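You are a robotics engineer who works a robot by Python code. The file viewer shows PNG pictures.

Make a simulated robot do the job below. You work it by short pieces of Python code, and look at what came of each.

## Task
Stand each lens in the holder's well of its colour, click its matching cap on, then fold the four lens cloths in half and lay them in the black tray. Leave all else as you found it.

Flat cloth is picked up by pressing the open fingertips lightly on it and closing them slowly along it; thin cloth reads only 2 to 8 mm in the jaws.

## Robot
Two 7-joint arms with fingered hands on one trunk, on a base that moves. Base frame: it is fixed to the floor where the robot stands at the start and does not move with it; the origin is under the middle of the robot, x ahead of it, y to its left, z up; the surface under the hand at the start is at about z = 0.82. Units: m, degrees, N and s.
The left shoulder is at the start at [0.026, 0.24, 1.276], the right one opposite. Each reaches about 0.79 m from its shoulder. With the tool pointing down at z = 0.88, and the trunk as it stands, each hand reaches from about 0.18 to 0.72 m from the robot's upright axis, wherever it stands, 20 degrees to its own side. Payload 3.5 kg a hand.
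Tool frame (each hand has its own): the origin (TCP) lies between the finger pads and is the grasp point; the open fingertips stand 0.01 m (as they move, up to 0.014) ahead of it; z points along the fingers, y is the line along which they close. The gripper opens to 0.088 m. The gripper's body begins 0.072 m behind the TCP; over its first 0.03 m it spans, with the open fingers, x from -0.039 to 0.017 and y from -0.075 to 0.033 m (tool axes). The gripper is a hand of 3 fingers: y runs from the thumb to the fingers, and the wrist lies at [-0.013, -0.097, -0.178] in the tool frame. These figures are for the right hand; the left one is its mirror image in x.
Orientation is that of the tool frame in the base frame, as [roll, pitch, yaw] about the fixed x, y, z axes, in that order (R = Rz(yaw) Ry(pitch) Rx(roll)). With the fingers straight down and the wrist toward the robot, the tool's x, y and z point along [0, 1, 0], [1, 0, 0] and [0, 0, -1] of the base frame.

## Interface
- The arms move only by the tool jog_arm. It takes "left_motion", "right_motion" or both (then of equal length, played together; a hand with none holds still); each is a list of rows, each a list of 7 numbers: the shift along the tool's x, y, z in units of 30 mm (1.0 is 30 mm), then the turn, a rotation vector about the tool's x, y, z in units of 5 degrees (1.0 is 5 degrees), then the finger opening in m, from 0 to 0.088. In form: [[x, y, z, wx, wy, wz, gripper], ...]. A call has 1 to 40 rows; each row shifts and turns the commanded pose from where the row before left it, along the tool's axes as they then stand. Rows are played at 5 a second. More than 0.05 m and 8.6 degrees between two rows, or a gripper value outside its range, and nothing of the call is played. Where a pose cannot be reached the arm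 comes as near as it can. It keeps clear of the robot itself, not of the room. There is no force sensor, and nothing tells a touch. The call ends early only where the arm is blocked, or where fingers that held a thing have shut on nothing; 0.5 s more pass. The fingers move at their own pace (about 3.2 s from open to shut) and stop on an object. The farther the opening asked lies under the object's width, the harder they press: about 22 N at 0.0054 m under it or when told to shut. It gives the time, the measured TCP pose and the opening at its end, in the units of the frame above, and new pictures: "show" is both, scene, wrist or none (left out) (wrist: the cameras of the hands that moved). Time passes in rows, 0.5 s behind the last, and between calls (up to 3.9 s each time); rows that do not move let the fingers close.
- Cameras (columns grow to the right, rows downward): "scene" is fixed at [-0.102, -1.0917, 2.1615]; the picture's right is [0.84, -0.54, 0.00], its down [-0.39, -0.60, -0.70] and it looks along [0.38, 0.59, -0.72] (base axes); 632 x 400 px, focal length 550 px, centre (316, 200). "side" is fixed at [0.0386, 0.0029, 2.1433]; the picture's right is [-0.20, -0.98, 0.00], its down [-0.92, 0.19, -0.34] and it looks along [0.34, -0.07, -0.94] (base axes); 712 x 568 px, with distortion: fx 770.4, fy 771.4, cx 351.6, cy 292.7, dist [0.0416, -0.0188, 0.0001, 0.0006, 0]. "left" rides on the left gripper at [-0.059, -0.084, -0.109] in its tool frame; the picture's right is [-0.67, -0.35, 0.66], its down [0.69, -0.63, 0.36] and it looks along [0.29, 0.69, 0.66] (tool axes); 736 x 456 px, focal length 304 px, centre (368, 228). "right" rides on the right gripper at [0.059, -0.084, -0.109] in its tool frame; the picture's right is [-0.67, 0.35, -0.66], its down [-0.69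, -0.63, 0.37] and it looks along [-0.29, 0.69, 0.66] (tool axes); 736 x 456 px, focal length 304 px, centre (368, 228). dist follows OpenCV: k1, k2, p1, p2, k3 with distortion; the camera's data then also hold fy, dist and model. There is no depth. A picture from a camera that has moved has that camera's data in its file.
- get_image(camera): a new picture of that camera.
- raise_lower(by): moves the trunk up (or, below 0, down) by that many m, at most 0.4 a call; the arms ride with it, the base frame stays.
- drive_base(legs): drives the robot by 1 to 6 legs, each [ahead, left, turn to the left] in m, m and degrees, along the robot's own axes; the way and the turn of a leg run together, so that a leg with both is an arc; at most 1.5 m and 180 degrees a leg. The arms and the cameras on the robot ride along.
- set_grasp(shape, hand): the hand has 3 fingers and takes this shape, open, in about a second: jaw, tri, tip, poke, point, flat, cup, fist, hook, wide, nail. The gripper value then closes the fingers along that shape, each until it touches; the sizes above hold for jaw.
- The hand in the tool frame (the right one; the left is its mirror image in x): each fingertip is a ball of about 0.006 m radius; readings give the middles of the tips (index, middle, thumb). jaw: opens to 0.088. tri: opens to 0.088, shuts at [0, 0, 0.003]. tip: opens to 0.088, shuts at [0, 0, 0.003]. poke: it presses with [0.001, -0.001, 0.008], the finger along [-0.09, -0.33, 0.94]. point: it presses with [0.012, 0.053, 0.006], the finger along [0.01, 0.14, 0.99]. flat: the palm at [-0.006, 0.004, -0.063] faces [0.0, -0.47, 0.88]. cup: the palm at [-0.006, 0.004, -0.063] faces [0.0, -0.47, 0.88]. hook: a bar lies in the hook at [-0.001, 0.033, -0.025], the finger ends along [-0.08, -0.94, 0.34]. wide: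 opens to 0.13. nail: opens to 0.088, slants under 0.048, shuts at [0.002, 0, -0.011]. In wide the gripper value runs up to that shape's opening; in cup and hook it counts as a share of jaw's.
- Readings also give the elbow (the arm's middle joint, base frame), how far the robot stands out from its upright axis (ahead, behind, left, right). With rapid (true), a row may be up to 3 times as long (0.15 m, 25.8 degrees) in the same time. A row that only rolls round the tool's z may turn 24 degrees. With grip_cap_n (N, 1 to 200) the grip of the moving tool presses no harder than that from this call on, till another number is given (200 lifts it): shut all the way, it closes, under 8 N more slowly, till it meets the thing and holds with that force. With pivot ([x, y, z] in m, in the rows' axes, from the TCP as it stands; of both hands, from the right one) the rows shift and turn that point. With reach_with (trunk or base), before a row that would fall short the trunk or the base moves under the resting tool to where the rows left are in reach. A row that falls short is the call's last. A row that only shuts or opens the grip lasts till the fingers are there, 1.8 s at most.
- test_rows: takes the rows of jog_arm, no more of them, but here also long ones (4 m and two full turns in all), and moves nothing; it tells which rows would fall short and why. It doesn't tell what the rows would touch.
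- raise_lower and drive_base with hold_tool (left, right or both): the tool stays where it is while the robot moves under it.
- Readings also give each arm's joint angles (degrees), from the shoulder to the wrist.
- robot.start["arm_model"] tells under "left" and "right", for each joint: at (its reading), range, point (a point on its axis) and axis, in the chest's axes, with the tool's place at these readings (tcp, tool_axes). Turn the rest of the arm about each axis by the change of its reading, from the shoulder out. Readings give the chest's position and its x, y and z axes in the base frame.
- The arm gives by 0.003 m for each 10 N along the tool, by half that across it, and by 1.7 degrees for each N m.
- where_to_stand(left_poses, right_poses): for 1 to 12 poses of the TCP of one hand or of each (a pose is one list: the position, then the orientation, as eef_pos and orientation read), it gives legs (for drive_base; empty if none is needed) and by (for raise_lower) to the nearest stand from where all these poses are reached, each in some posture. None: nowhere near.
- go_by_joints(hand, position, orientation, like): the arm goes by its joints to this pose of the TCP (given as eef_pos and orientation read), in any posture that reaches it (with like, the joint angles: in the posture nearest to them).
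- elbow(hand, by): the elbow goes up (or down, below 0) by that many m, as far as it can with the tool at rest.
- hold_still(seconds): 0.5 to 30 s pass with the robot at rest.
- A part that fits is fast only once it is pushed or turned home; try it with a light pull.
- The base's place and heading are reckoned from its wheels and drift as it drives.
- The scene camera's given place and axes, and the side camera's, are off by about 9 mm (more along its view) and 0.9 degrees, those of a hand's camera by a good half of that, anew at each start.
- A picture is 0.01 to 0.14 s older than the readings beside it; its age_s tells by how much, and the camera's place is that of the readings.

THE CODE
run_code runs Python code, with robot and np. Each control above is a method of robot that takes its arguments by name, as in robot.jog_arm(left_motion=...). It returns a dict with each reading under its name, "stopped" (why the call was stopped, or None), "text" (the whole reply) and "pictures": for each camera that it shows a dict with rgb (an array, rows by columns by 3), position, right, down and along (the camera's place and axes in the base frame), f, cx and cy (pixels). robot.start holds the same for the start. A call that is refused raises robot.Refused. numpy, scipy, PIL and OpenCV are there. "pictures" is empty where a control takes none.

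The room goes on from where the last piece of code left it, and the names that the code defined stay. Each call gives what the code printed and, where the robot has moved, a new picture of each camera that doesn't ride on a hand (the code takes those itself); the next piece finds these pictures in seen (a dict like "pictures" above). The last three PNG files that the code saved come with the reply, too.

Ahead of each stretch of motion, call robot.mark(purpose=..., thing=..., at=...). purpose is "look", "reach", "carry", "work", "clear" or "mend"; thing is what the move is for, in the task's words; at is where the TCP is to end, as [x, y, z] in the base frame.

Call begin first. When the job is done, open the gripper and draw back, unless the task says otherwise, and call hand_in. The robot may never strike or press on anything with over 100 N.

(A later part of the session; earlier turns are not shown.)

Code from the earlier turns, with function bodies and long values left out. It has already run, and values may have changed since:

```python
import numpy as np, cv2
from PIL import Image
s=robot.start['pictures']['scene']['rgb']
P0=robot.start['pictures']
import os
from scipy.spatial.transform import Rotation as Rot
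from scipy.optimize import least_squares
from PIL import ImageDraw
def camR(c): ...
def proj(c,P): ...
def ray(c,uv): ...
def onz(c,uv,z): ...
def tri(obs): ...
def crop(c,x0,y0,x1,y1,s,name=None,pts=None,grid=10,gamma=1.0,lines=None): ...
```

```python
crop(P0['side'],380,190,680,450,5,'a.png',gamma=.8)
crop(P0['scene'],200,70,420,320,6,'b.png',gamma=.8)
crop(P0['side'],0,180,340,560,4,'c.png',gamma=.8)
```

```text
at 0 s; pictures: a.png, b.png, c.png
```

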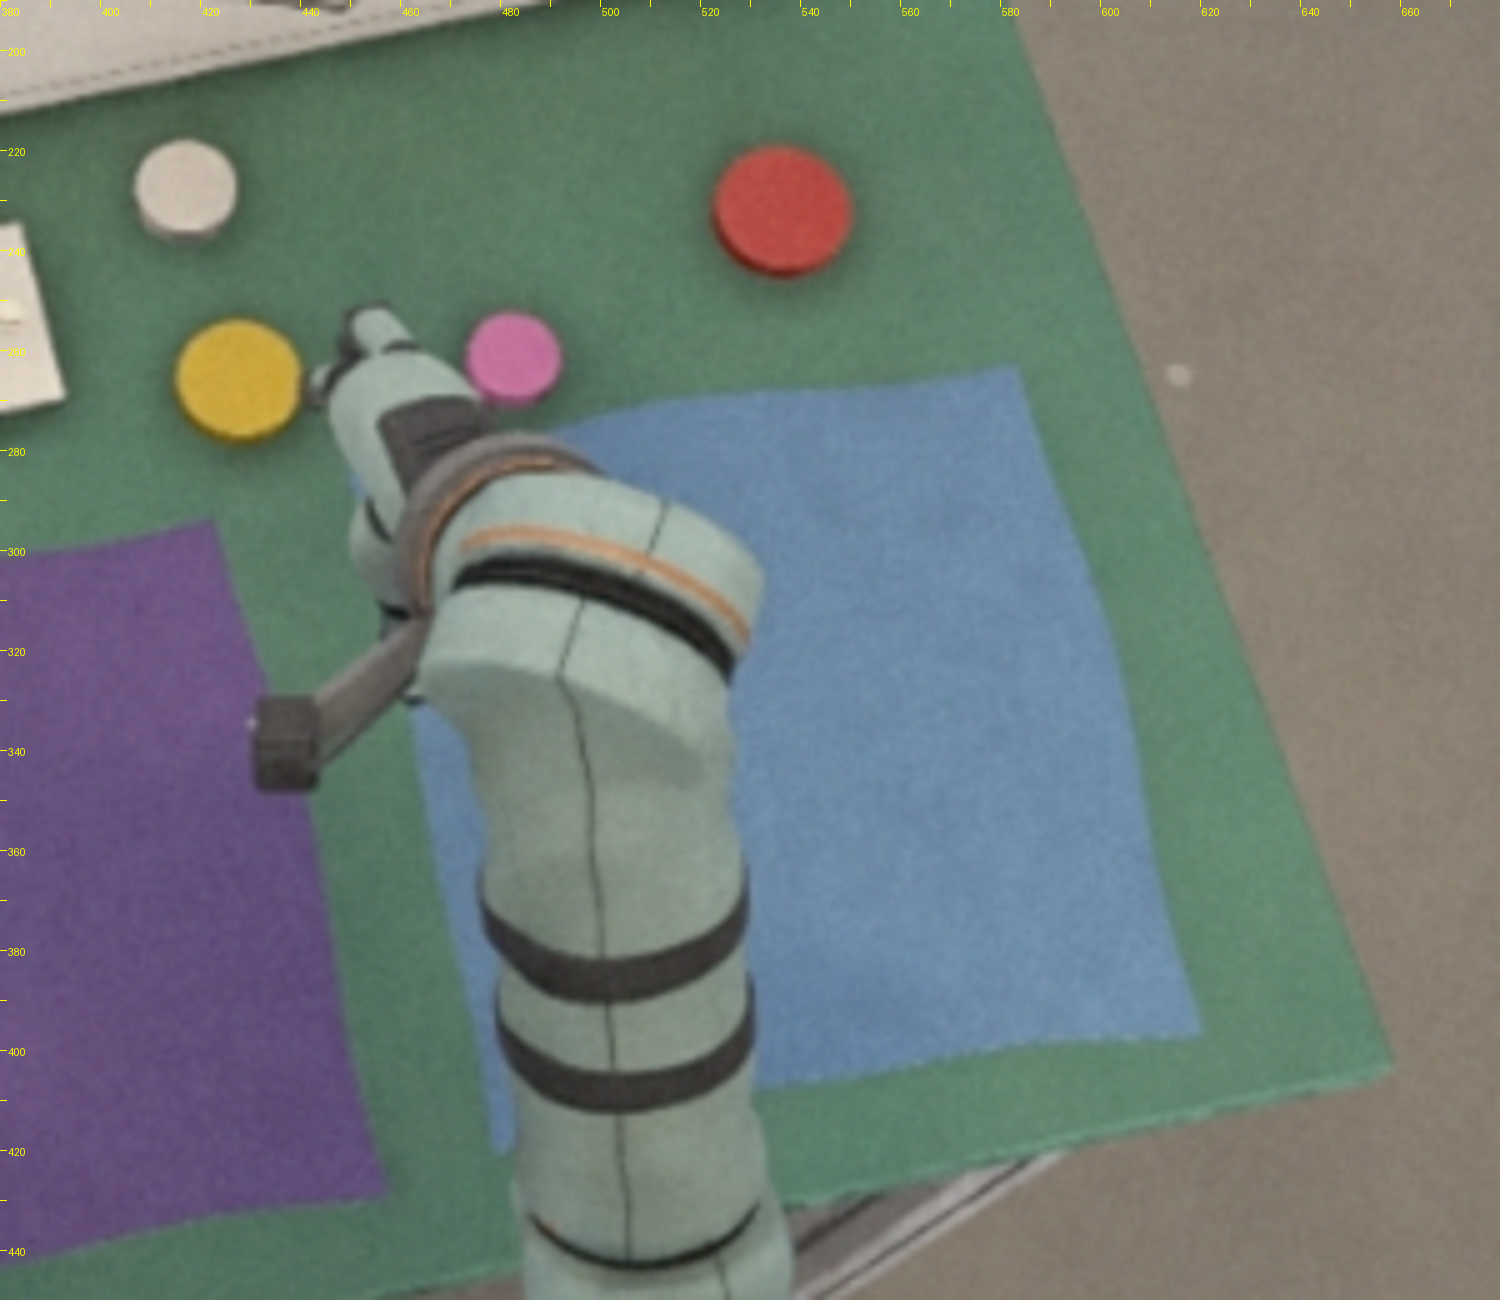

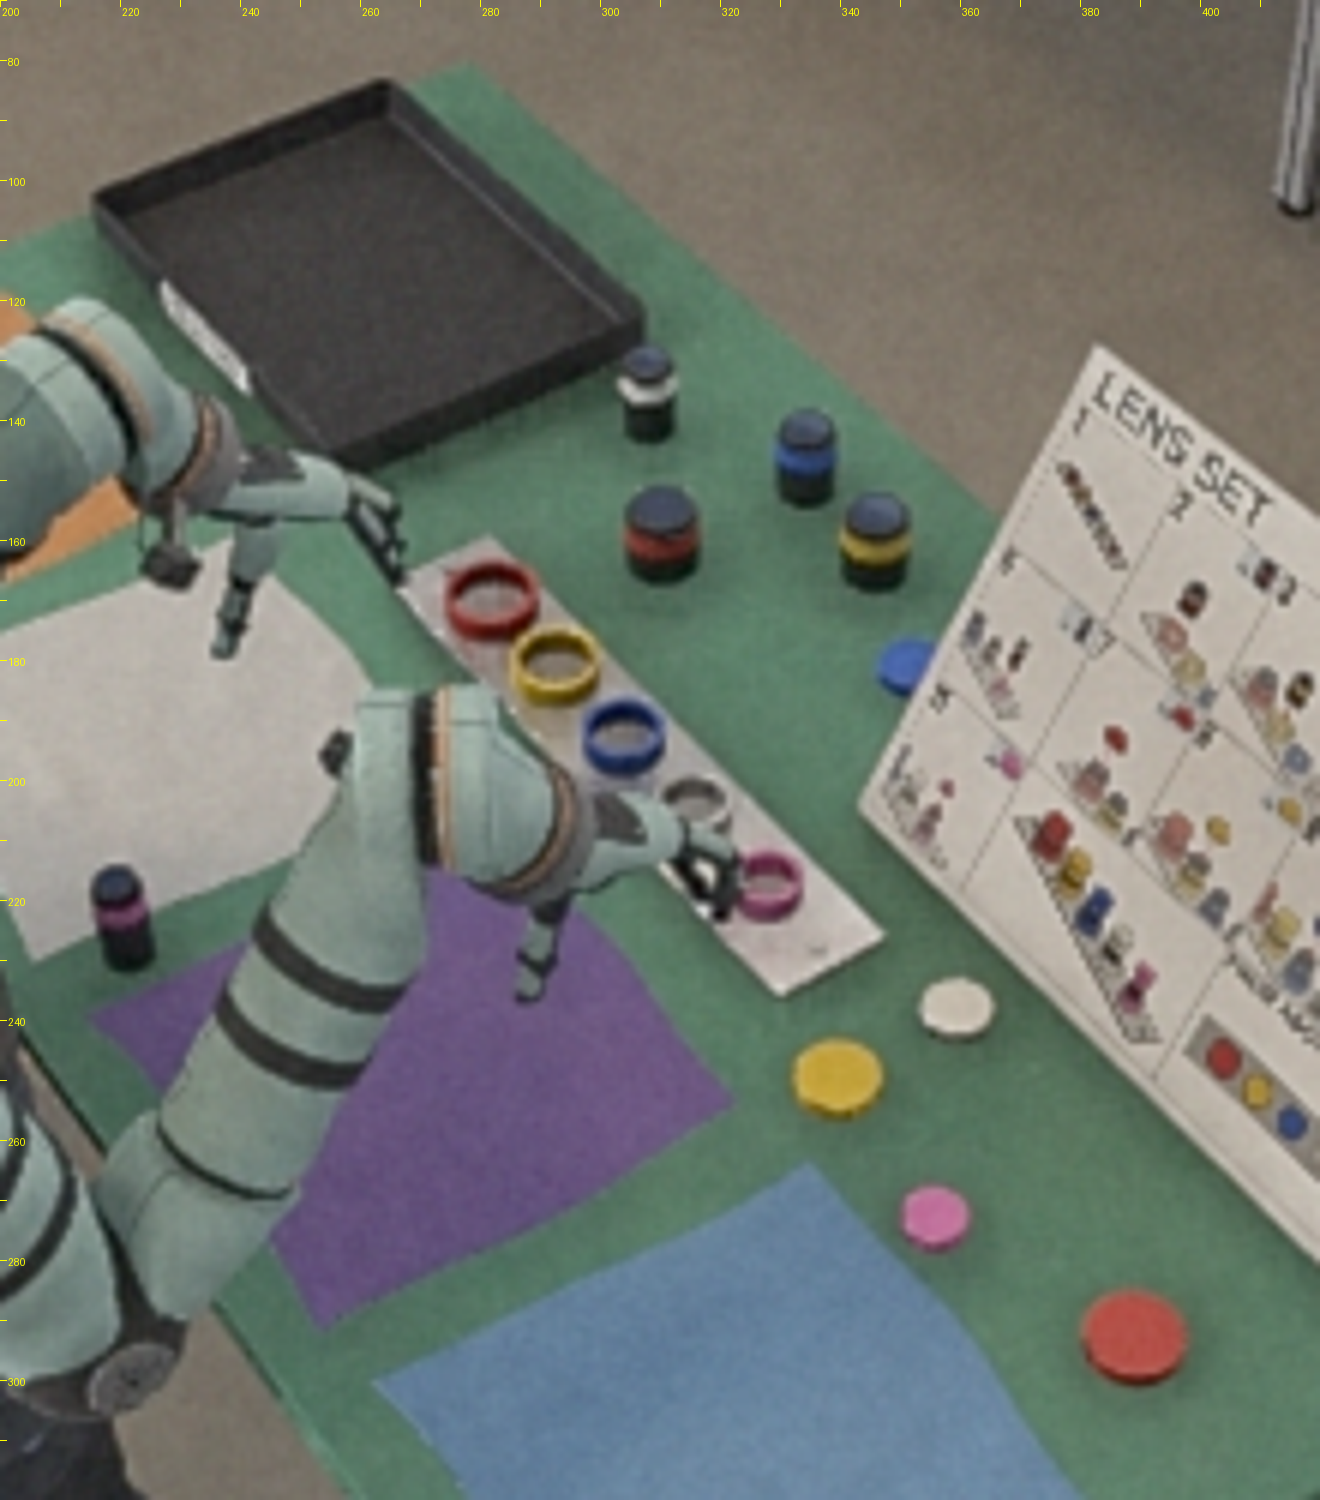

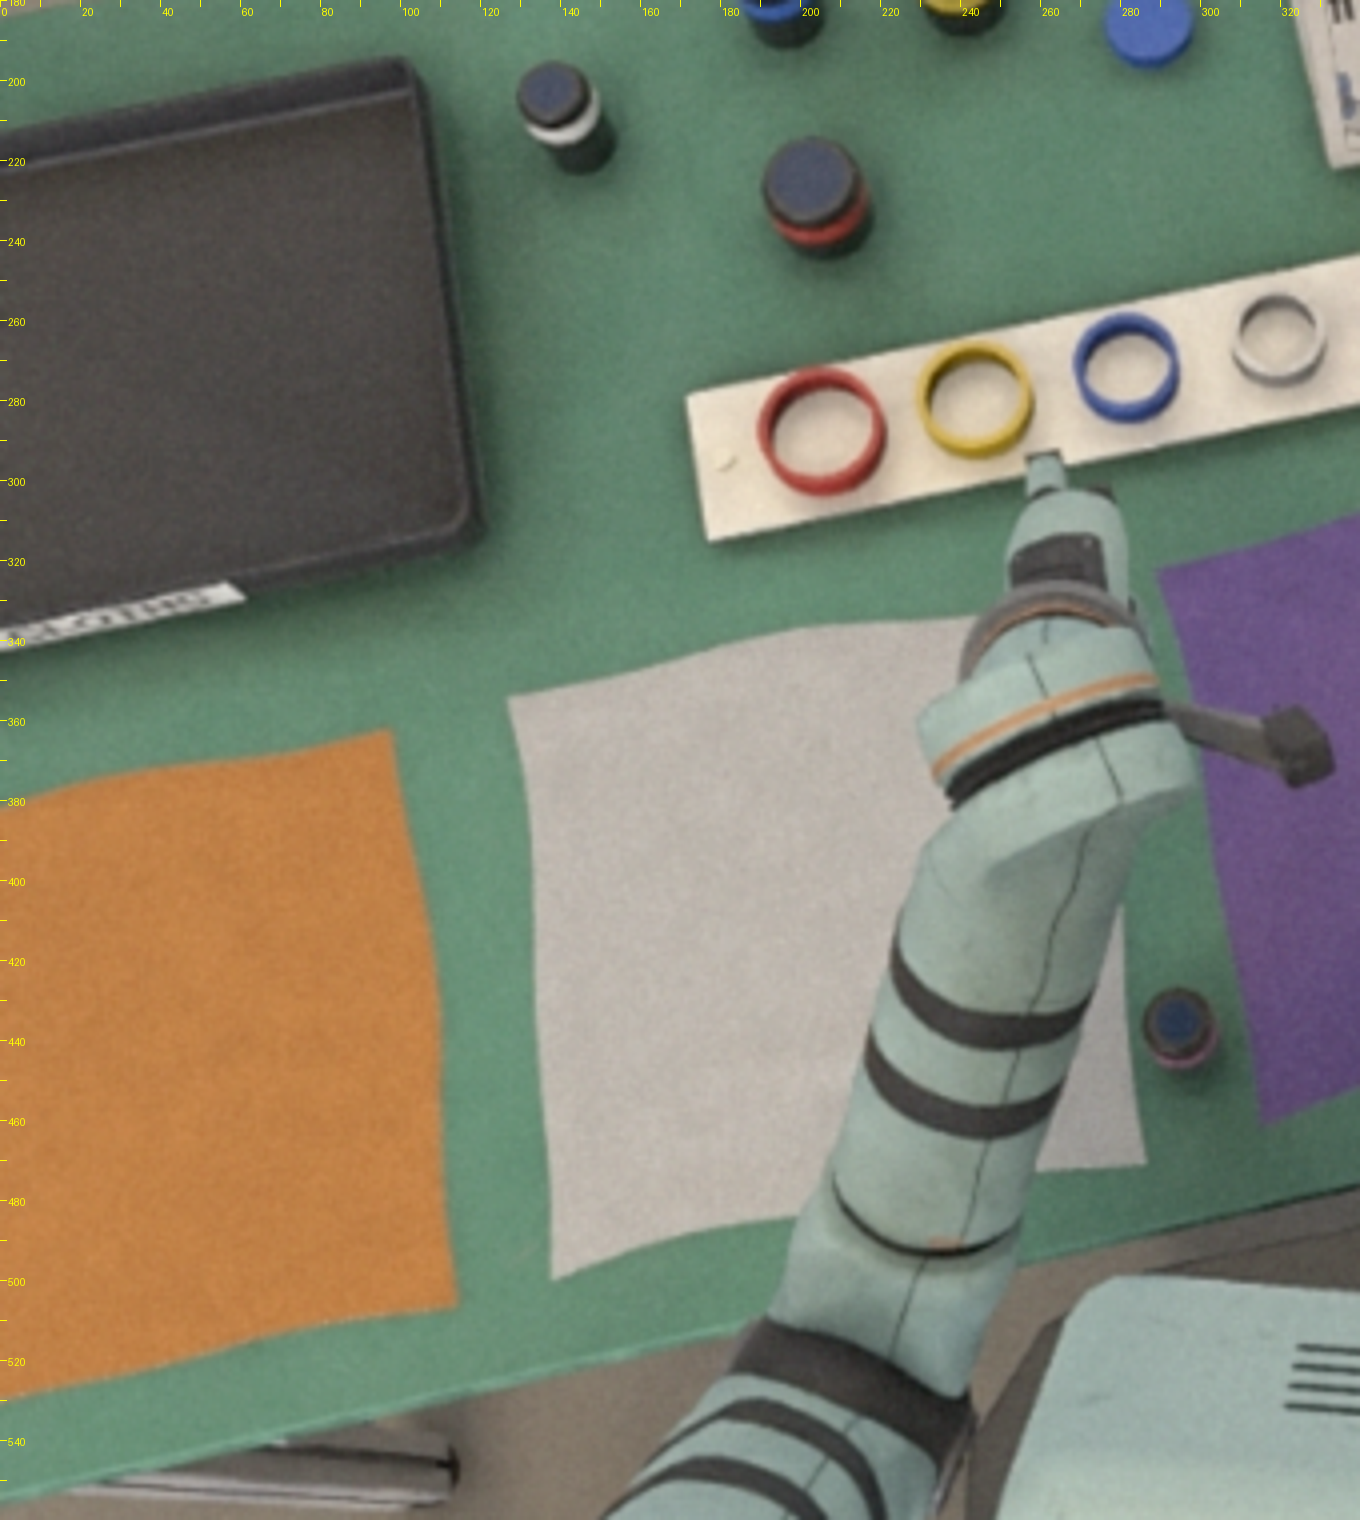

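```python
def cv(x0,y0,s,d): return {k:(x0+v[0]/s,y0+v[1]/s) for k,v in d.items()}
O={}
O['side']={**cv(110,140,5,dict(hFL=(307,694),hNL=(335,877),hFR=(1370,473),hNR=(1415,647),cardLL=(1114,410),pFL=(896,912),Lw=(142,318),Lb=(411,160),Ly=(640,142),Lr=(465,425),Cb=(887,226),Wr=(476,733),Wy=(668,693),Wb=(858,654),Ww=(1049,618),Wp=(1234,575))),
 **cv(380,190,5,dict(Cw=(186,186),Cy=(239,378),Cp=(514,357),Cr=(783,208),pFR=(215,519),pNR=(388,1196),bFR=(1017,366),bNR=(1204,1036),tNR=(1394,1068))),
 **cv(0,180,4,dict(wFL=(508,697),wNL=(552,1280),wNR=(1146,1163),pNL=(1263,1127),oFR=(391,729),oNR=(458,1307),Lp=(1178,1022))),
 **cv(0,0,2,dict(cardTL=(617,142),cardTR=(1114,45),cardLR=(1096,356)))}
O['scene']={**cv(200,70,6,dict(hFL=(490,536),hNL=(397,590),hFR=(886,936),hNR=(781,995),cardLL=(858,808),pFR=(736,1103),pNR=(322,1332),pNL=(87,1017),bFL=(808,1161),bNL=(372,1382),wNR=(32,962),Lw=(648,363),Lb=(806,428),Ly=(877,513),Lr=(662,510),Lp=(117,885),Cw=(957,1005),Cy=(838,1074),Cp=(936,1214),Cr=(1135,1332),Wr=(492,592),Wy=(555,658),Wb=(624,730),cardTL=(1095,343))),
 **cv(120,60,4,dict(bFR=(1054,1053),bNR=(747,1230),tNR=(768,1328),cardTR=(1451,587),cardLR=(1236,915),oFL=(325,235),oNL=(88,331)))}
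O['left']={**cv(250,0,3,dict(hFR=(866,207),hNR=(1030,261),cardLL=(630,350),pFL=(670,797),pFR=(1338,209),wFR=(591,880),Cw=(1010,56),Cy=(1238,88),Cb=(433,385),Wp=(796,332),Ww=(654,480),Wb=(523,609),Wy=(403,728),Wr=(298,837),Ly=(264,437),Lb=(166,541))),
 **cv(0,0,2,dict(wFL=(610,817),oFR=(567,861)))}
O['right']={**cv(20,0,4,dict(hFR=(1104,690),hNR=(975,825),cardLL=(972,431),pFR=(970,1072),pFL=(8,293),bFL=(1130,1173),Cw=(1247,827),Cy=(1134,990),Cp=(1356,1235),Cb=(972,174),Wp=(905,570),Ww=(690,365),Wb=(444,132))),
 **cv(0,0,2,dict(bFR=(875,832),cardTR=(1229,364)))}
def adj(c,d):
    c2=dict(c); R=camR(c); R2=R@Rot.from_rotvec(d[3:]).as_matrix()
    c2['position']=np.array(c['position'])+R@d[:3]; c2['right'],c2['down'],c2['along']=R2.T
    return c2
names=sorted({k for o in O.values() for k in o})
cams=['side','scene','left','right']
X0={}
for n in names:
    ob=[(P0[c],O[c][n]) for c in cams if n in O[c]]
    X0[n]=tri(ob) if len(ob)>1 else onz(ob[0][0],ob[0][1],0.82)[0]
flat=[n for n in names if n[0] in 'pbwo' ]
sig={'side':(.006,.009),'scene':(.006,.009),'left':(.003,.005),'right':(.003,.005)}
def res(x):
    r=[]; X=x[25:].reshape(-1,3); zt=x[24]
    for i,c in enumerate(cams):
        d=x[6*i:6*i+6]; c2=adj(P0[c],d)
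        r+=list(d[:3]/sig[c][0])+list(d[3:]/sig[c][1])
        for n,uv in O[c].items(): r+=list((proj(c2,X[names.index(n)])[0]-uv)/.5)
    for n in flat: r.append((X[names.index(n),2]-zt)/.0007)
    for grp in (['Wr','Wy','Wb','Ww','Wp'],['hFL','hFR','hNL','hNR']):
        z=X[[names.index(n) for n in grp],2]; r+=list((z-z.mean())/.0003)
    return np.array(r)
x=np.r_[np.zeros(24),.82,np.array([X0[n] for n in names]).ravel()]
S=least_squares(res,x,loss='soft_l1'); x=S.x
np.set_printoptions(precision=4,suppress=True,linewidth=150)
print(x[:24].reshape(4,6),x[24], np.sqrt((S.fun**2).mean()))
X={n:x[25:].reshape(-1,3)[i] for i,n in enumerate(names)}
D={c:x[6*i:6*i+6] for i,c in enumerate(cams)}
for n in names: print(n,X[n],[ (c,np.round(proj(adj(P0[c],D[c]),X[n])[0]-O[c][n],1).tolist()) for c in cams if n in O[c]])
def pose(r,h): return np.array(r[h+'_eef_pos']),Rot.from_euler('xyz',r[h+'_orientation'],degrees=True).as_matrix()
ims=[]
for h in('left','right'):
    p,R=pose(robot.start,h); T=p+np.array(robot.start[h+'_fingertips'])@R.T
    print(h,proj(P0[h],T),proj(adj(P0[h],D[h]),T))
    crop(P0[h],270,180,470,450,5,h+'.png',pts=proj(adj(P0[h],D[h]),T),gamma=.6)
```

```text
[[ 0.0028  0.001   0.008  -0.0042 -0.0093 -0.0019]
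 [-0.0024 -0.0036 -0.0073 -0.005  -0.0037  0.023 ]
 [ 0.0007 -0.0012 -0.0024  0.0022  0.0015 -0.002 ]
 [-0.0026 -0.0025  0.0013  0.0017 -0.0029  0.0011]] 0.8255788857673343 0.4828723106897939
Cb [ 0.7406 -0.005   0.8328] [('side', [-0.3, 0.2]), ('left', [0.1, 0.0]), ('right', [0.3, -0.0])]
Cp [ 0.516  -0.3281  0.8342] [('side', [0.1, -0.0]), ('scene', [-0.1, 0.1]), ('right', [-0.0, -0.1])]
Cr [ 0.5533 -0.439   0.8351] [('side', [-0.0, -0.0]), ('scene', [-0.0, 0.0])]
Cw [ 0.6052 -0.2264  0.8347] [('side', [0.1, 0.4]), ('scene', [-0.0, 0.2]), ('left', [-0.2, 0.0]), ('right', [0.3, 0.0])]
Cy [ 0.5264 -0.2283  0.8354] [('side', [0.3, 0.5]), ('scene', [-0.3, 0.0]), ('left', [-0.3, -0.0]), ('right', [0.1, 0.1])]
Lb [0.7806 0.1631 0.8733] [('side', [-0.5, 0.2]), ('scene', [0.0, 0.7]), ('left', [-0.0, -0.5])]
Lp [0.2645 0.0596 0.8827] [('side', [-0.0, -0.1]), ('scene', [-0.1, 0.1])]
Lr [0.6724 0.1575 0.8692] [('side', [0.0, 0.0]), ('scene', [0.0, -0.0])]
Lw [0.7317 0.2645 0.8814] [('side', [-0.0, -0.1]), ('scene', [-0.2, 0.1])]
Ly [0.7721 0.0783 0.8724] [('side', [0.0, -0.0]), ('scene', [-0.0, 0.3]), ('left', [-0.1, 0.0])]
Wb [0.5636 0.0328 0.851 ] [('side', [0.5, 0.1]), ('scene', [-0.2, -0.3]), ('left', [-0.4, 0.3]), ('right', [0.2, 0.1])]
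Wp [ 0.5667 -0.105   0.851 ] [('side', [0.3, 0.2]), ('left', [0.0, 0.3]), ('right', [0.3, -0.2])]
Wr [0.5609 0.1714 0.851 ] [('side', [0.2, 0.2]), ('scene', [-0.1, 0.0]), ('left', [-0.4, -0.1])]
Ww [ 0.5644 -0.0363  0.8511] [('side', [0.1, -0.2]), ('left', [-0.3, -0.1]), ('right', [-0.3, 0.4])]
Wy [0.5628 0.1023 0.851 ] [('side', [0.1, -0.0]), ('scene', [0.2, 0.0]), ('left', [-0.1, 0.1])]
bFL [ 0.4875 -0.2598  0.8256] [('scene', [0.3, -0.1]), ('right', [-0.1, 0.1])]
bFR [ 0.4794 -0.5075  0.8257] [('side', [-0.2, -0.1]), ('scene', [0.1, 0.2]), ('right', [-0.1, 0.1])]
bNL [ 0.2372 -0.25    0.8256] [('scene', [0.0, -0.0])]
bNR [ 0.2301 -0.4968  0.8255] [('side', [0.1, -0.2]), ('scene', [-0.4, 0.0])]
cardLL [ 0.6517 -0.0757  0.8268] [('side', [-0.1, -0.1]), ('scene', [0.6, 0.1]), ('left', [0.6, -0.1]), ('right', [-0.2, -0.4])]
cardLR [ 0.6586 -0.4926  0.8289] [('side', [-0.0, -0.1]), ('scene', [-0.1, 0.1])]
cardTL [ 0.7982 -0.0725  1.0887] [('side', [0.0, 0.2]), ('scene', [0.2, -0.2])]
cardTR [ 0.8087 -0.4892  1.0863] [('side', [0.3, 0.1]), ('scene', [0.0, -0.3]), ('right', [-0.1, -0.1])]
hFL [0.5964 0.2326 0.8312] [('side', [-0.1, 0.1]), ('scene', [0.2, 0.2])]
hFR [ 0.6059 -0.1635  0.8312] [('side', [-0.2, -0.3]), ('scene', [0.2, -0.1]), ('left', [0.1, 0.1]), ('right', [-0.1, 0.2])]
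hNL [0.5253 0.2305 0.8311] [('side', [0.2, -0.1]), ('scene', [-0.9, -0.9])]
hNR [ 0.5346 -0.1651  0.8311] [('side', [-0.0, -0.1]), ('scene', [-0.2, 0.0]), ('left', [0.1, -0.0]), ('right', [0.0, -0.2])]
oFL [0.4608 0.6288 0.8256] [('scene', [-0.0, -0.0])]
oFR [0.4693 0.3776 0.8255] [('side', [0.1, -0.2]), ('left', [-0.0, 0.1])]
oNL [0.2109 0.6238 0.8256] [('scene', [0.0, -0.0])]
oNR [0.2194 0.3709 0.8256] [('side', [-0.0, -0.0])]
pFL [0.4747 0.0379 0.8255] [('side', [-0.4, -0.2]), ('left', [0.2, -0.3]), ('right', [-0.1, -0.0])]
pFR [ 0.4802 -0.2082  0.8253] [('side', [-0.4, -0.2]), ('scene', [0.8, -0.4]), ('left', [0.3, -0.1]), ('right', [-0.2, -0.2])]
pNL [0.2248 0.0349 0.8256] [('side', [-0.0, -0.1]), ('scene', [-0.2, 0.1])]
pNR [ 0.2309 -0.2107  0.8255] [('side', [0.0, -0.1]), ('scene', [-0.2, -0.0])]
tNR [ 0.2075 -0.5584  0.8191] [('side', [0.0, 0.1]), ('scene', [0.1, -0.0])]
wFL [0.4732 0.3269 0.8259] [('side', [-0.4, 0.0]), ('left', [0.5, -0.1])]
wFR [0.4697 0.0789 0.8256] [('left', [0.0, -0.0])]
wNL [0.2223 0.3323 0.8256] [('side', [0.0, -0.0])]
wNR [0.2196 0.0854 0.8256] [('side', [-0.1, 0.2]), ('scene', [0.5, 0.0])]
left [[353.3087 215.3417]
 [337.991  231.6094]
 [425.9478 384.9234]] [[351.9774 218.0796]
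 [336.8395 234.0571]
 [422.2811 385.6496]]
right [[383.5335 218.7557]
 [398.6605 232.0942]
 [311.4007 389.8659]] [[388.871  223.4476]
 [404.0235 236.7662]
 [318.8164 399.3861]]
at 0 s; pictures: left.png, right.png
```

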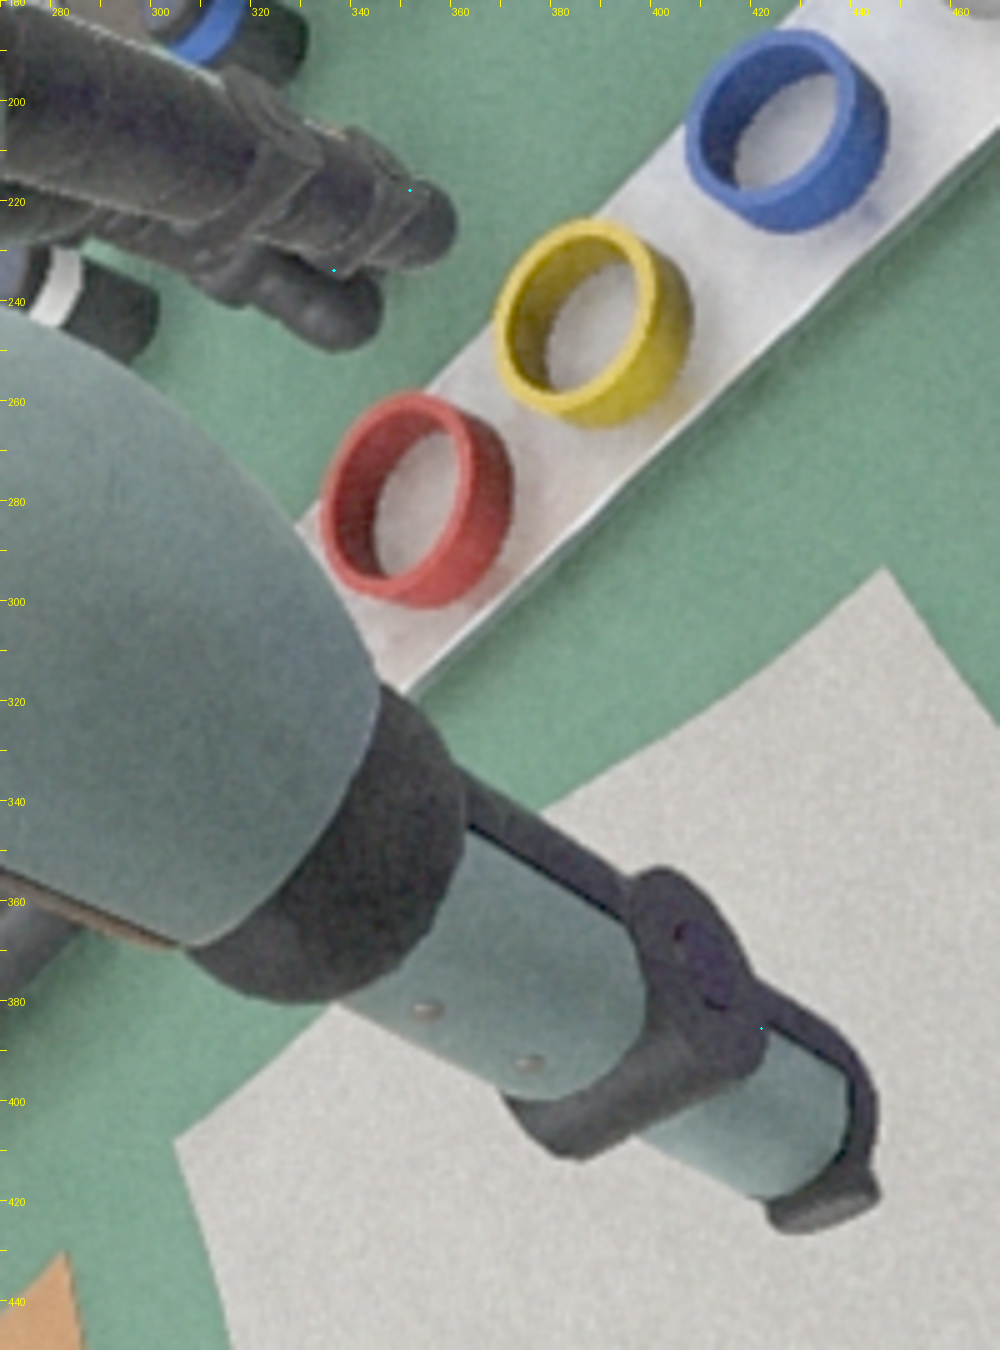

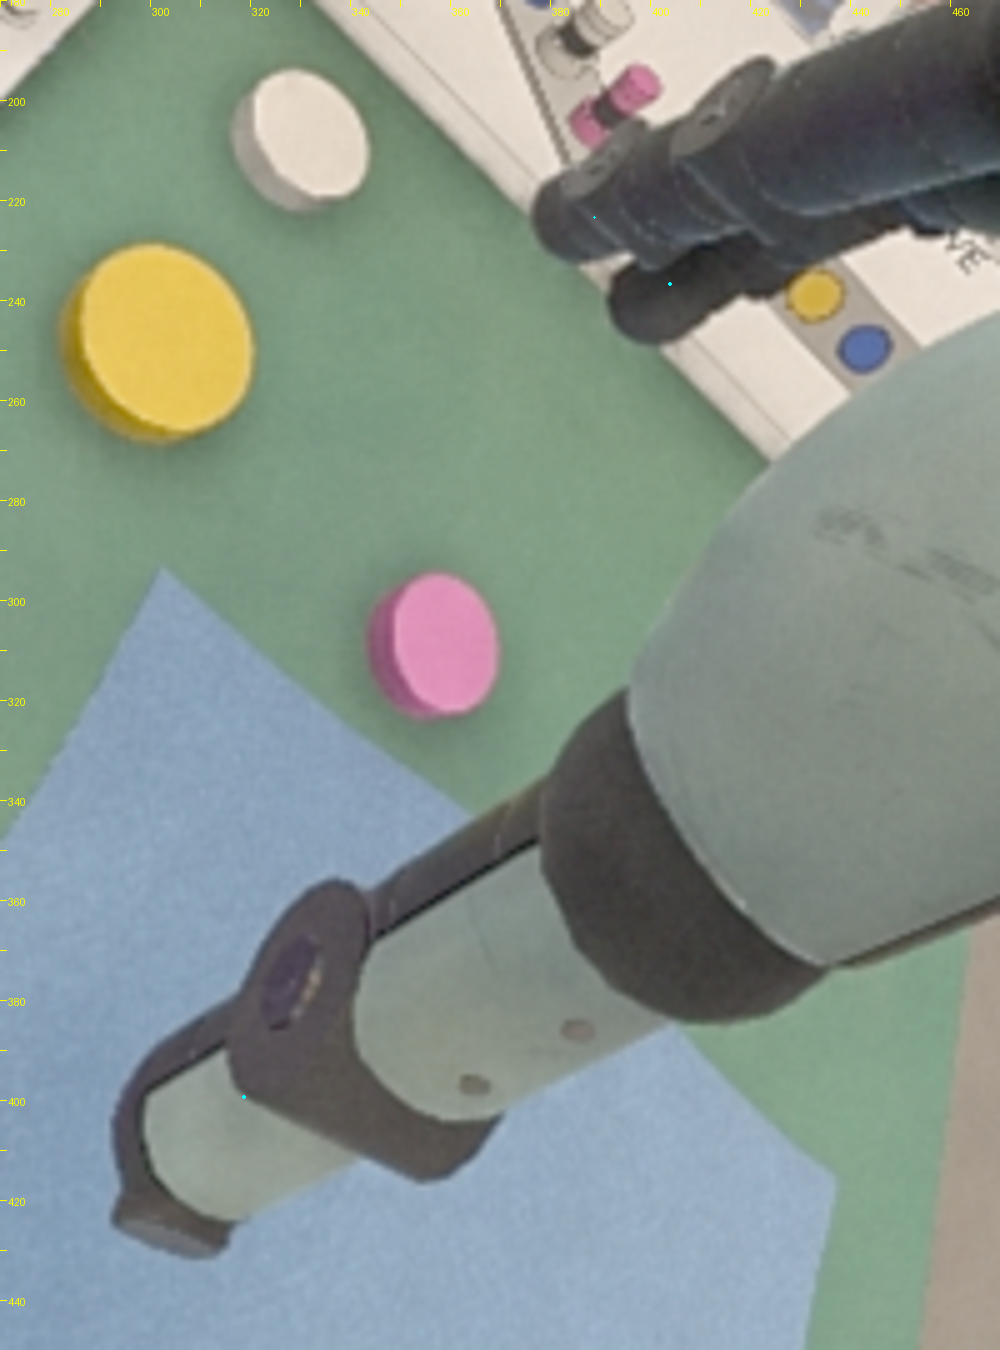

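```python
def W(l=None,r=None):
    kw={}
    if l: kw['left_poses']=l
    if r: kw['right_poses']=r
    o=robot.where_to_stand(**kw); return o['text']
def ps(p,yaw=90,z=None): return [float(p[0]),float(p[1]),float(p[2] if z is None else z),180,0,yaw]
for n in ['Lr','Ly','Lb','Lw','Cb','Lp']:
    for yaw in (90,70):
        print(n,yaw,W(l=[ps(X[n],yaw,.84),ps(X[n],yaw,.92)]))
print(W(l=[ps(X[n],80,z) for n in ['Lr','Ly','Lb','Lw','Cb'] for z in (.84,.91)]))
print(W(r=[ps(X[n],110,z) for n in ['Cr','Cy','Cw','Cp','Wr','Wp'] for z in (.83,.91)]))
```

```text
Lr 90 legs: []
by: -0.3
Lr 70 legs: [[0.075, 0.0, 0.0]]
by: -0.2
Ly 90 legs: [[0.075, 0.0, 0.0], [0.0, 0.0, -15.0]]
by: -0.2
Ly 70 legs: [[0.075, 0.0, 0.0], [0.0, 0.0, -15.0]]
by: -0.2
Lb 90 legs: [[0.075, 0.0, 0.0], [0.0, 0.0, -15.0]]
by: -0.2
Lb 70 legs: [[0.075, 0.0, 0.0], [0.0, 0.0, -15.0]]
by: -0.2
Lw 90 legs: [[0.075, 0.0, 0.0]]
by: -0.2
Lw 70 legs: [[0.075, 0.0, 0.0], [0.0, 0.0, -15.0]]
by: -0.2
Cb 90 legs: [[0.075, 0.0, 0.0], [0.0, 0.0, -15.0]]
by: -0.2
Cb 70 legs: [[0.075, 0.0, 0.0], [0.0, 0.0, -15.0]]
by: -0.2
Lp 90 legs: []
by: 0.0
Lp 70 legs: []
by: 0.0
legs: [[0.075, 0.0, 0.0], [0.0, 0.0, -15.0]]
by: -0.2
legs: [[0.075, 0.075, 0.0]]
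by: -0.2
at 0 s; pictures: scene, side
```

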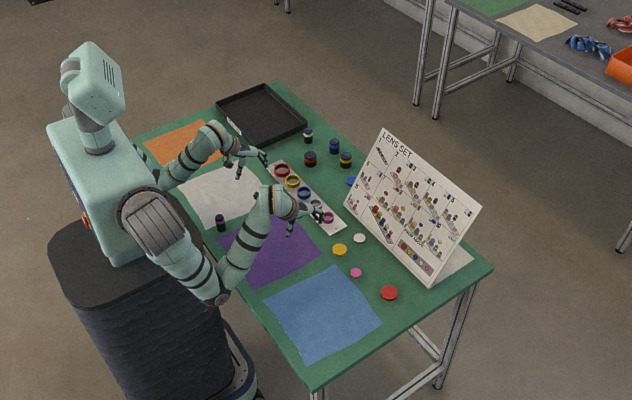

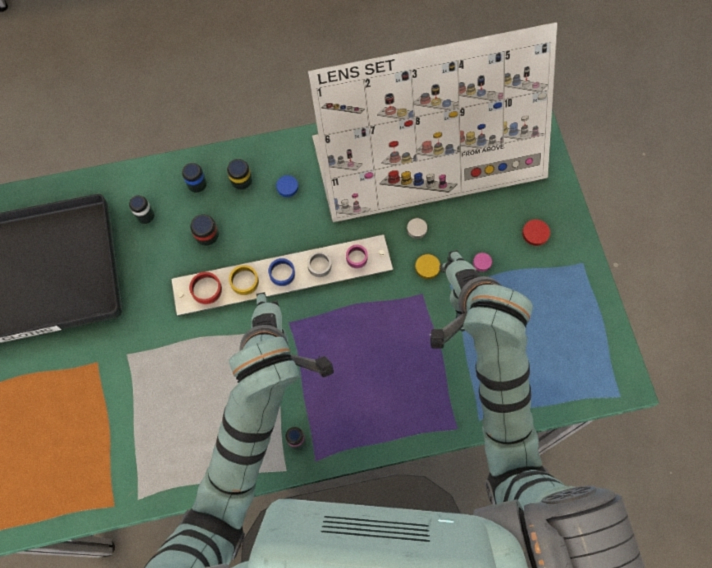

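```python
crop(P0['scene'],20,150,340,400,5,'a.png',gamma=.55)
crop(P0['side'],180,420,620,568,3,'b.png',gamma=.6)
SD=adj(P0['side'],D['side']); SC=adj(P0['scene'],D['scene'])
for z in (.6,.7,.8,.9,1.0):
    print(z,onz(SD,[(425,477),(460,510),(272,503),(350,484)],z).round(3).tolist())
print(onz(SD,[(0,555),(183,511),(340,476),(658.8,403.6),(0,184),(305,127),(556,117)],.824))
print(onz(SC,[(277.5,80),(494,268),(312,392),(131,140)],.824))
```

```text
0.6 [[0.186, -0.162, 0.6], [0.113, -0.214, 0.6], [0.197, 0.138, 0.6], [0.202, -0.017, 0.6]]
0.7 [[0.177, -0.152, 0.7], [0.108, -0.2, 0.7], [0.186, 0.129, 0.7], [0.191, -0.016, 0.7]]
0.8 [[0.167, -0.141, 0.8], [0.104, -0.186, 0.8], [0.176, 0.12, 0.8], [0.181, -0.014, 0.8]]
0.9 [[0.158, -0.131, 0.9], [0.099, -0.172, 0.9], [0.166, 0.111, 0.9], [0.17, -0.013, 0.9]]
1.0 [[0.148, -0.12, 1.0], [0.094, -0.158, 1.0], [0.156, 0.102, 1.0], [0.16, -0.012, 1.0]]
[[ 0.1823  0.5569  0.824 ]
 [ 0.1904  0.2623  0.824 ]
 [ 0.194  -0.0005  0.824 ]
 [ 0.2069 -0.5563  0.824 ]
 [ 0.856   0.529   0.824 ]
 [ 0.8644 -0.061   0.824 ]
 [ 0.7865 -0.5467  0.824 ]]
[[ 0.8494  0.6883  0.824 ]
 [ 0.8731 -0.5439  0.824 ]
 [ 0.2061 -0.5603  0.824 ]
 [ 0.1825  0.6657  0.824 ]]
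at 0 s; pictures: a.png, b.png
```

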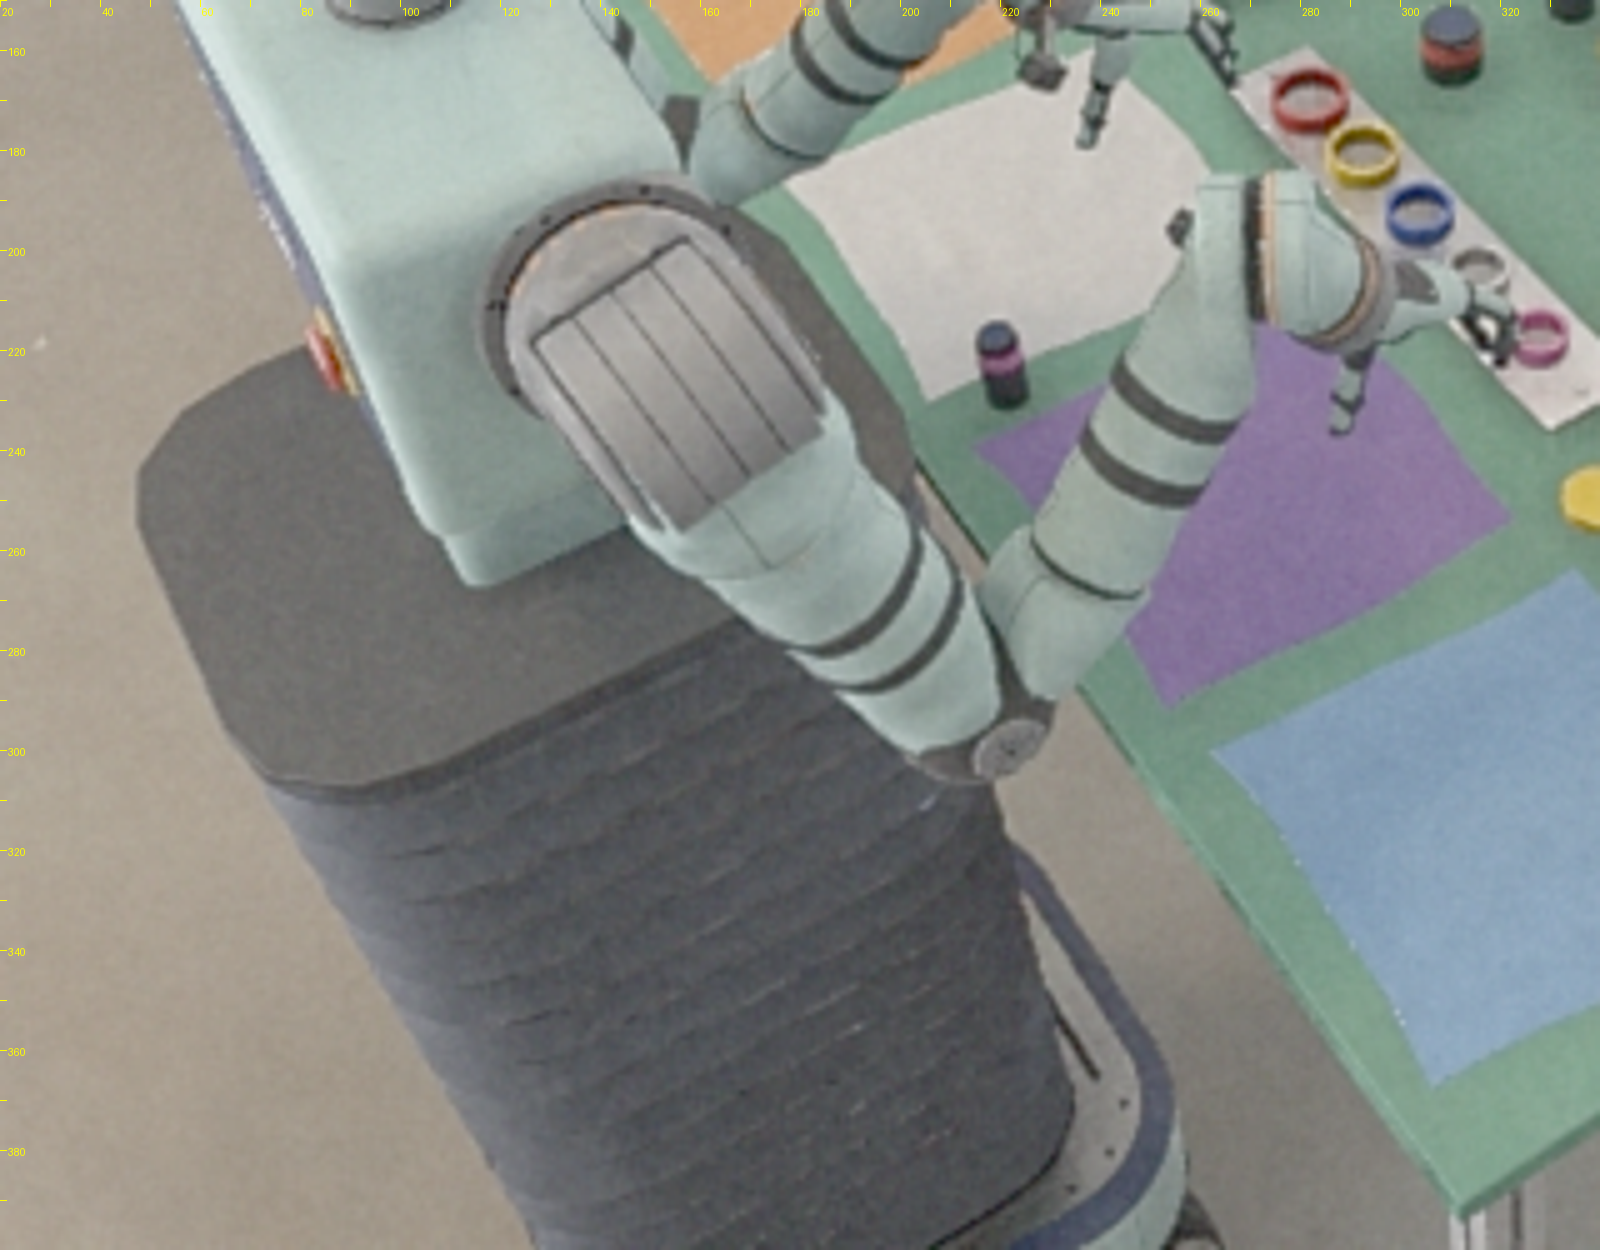

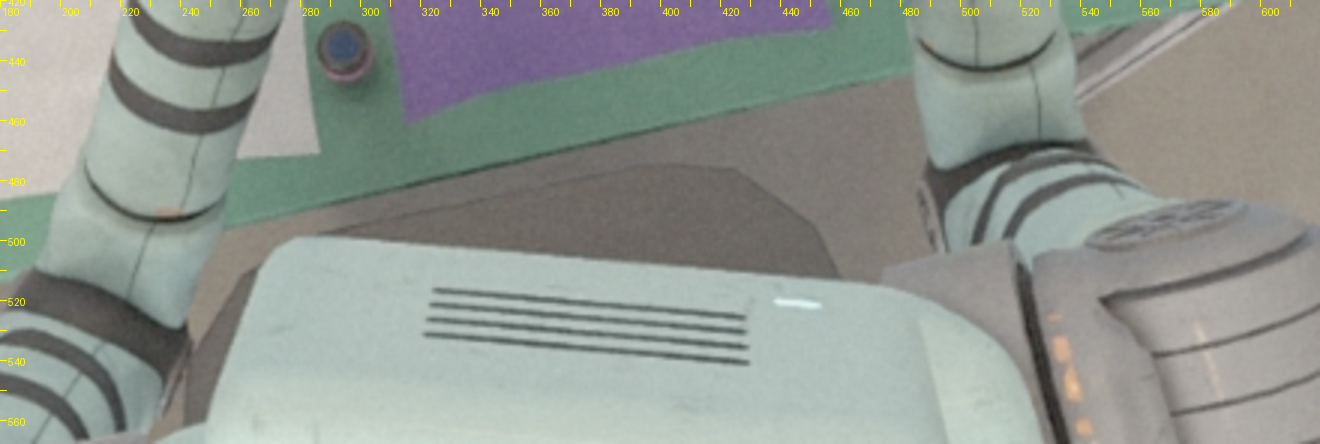

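```python
for z in (.75,.8,.85,.9,.95):
    print(z,onz(SD,[(292,497),(350,484),(400,474),(425,477),(450,494),(459,511)],z)[:,:2].round(3).tolist())
    print('   ',onz(SC,[(177,199),(200,233),(167,275),(89,307),(75,305),(65,296),(47.5,253),(48,244),(56,232)],z)[:,:2].round(3).tolist())
crop(P0['left'],120,0,420,230,5,'a.png',gamma=.7)
crop(P0['scene'],280,240,520,400,6,'b.png',gamma=.6)
crop(P0['scene'],390,0,632,140,6,'c.png',gamma=.6)
```

```text
0.75 [[0.184, 0.088], [0.186, -0.015], [0.185, -0.105], [0.172, -0.146], [0.135, -0.182], [0.105, -0.191]]
    [[0.217, 0.347], [0.216, 0.152], [0.053, 0.051], [-0.192, 0.074], [-0.225, 0.106], [-0.241, 0.156], [-0.24, 0.361], [-0.229, 0.399], [-0.191, 0.438]]
0.8 [[0.179, 0.085], [0.181, -0.014], [0.18, -0.101], [0.167, -0.141], [0.132, -0.176], [0.102, -0.184]]
    [[0.206, 0.296], [0.205, 0.108], [0.048, 0.011], [-0.188, 0.033], [-0.221, 0.063], [-0.236, 0.112], [-0.236, 0.31], [-0.224, 0.347], [-0.188, 0.384]]
0.85 [[0.174, 0.082], [0.175, -0.014], [0.175, -0.097], [0.162, -0.136], [0.128, -0.169], [0.1, -0.177]]
    [[0.194, 0.246], [0.194, 0.065], [0.042, -0.029], [-0.185, -0.008], [-0.217, 0.021], [-0.231, 0.068], [-0.231, 0.258], [-0.22, 0.294], [-0.185, 0.33]]
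0.9 [[0.169, 0.079], [0.17, -0.013], [0.17, -0.093], [0.158, -0.131], [0.125, -0.163], [0.098, -0.17]]
    [[0.183, 0.195], [0.182, 0.021], [0.036, -0.069], [-0.182, -0.049], [-0.212, -0.021], [-0.227, 0.024], [-0.226, 0.207], [-0.216, 0.242], [-0.182, 0.276]]
0.95 [[0.163, 0.076], [0.165, -0.013], [0.164, -0.089], [0.153, -0.125], [0.122, -0.156], [0.095, -0.163]]
    [[0.172, 0.144], [0.171, -0.023], [0.031, -0.11], [-0.179, -0.09], [-0.208, -0.063], [-0.222, -0.02], [-0.221, 0.156], [-0.211, 0.189], [-0.179, 0.222]]
at 0 s; pictures: a.png, b.png, c.png
```

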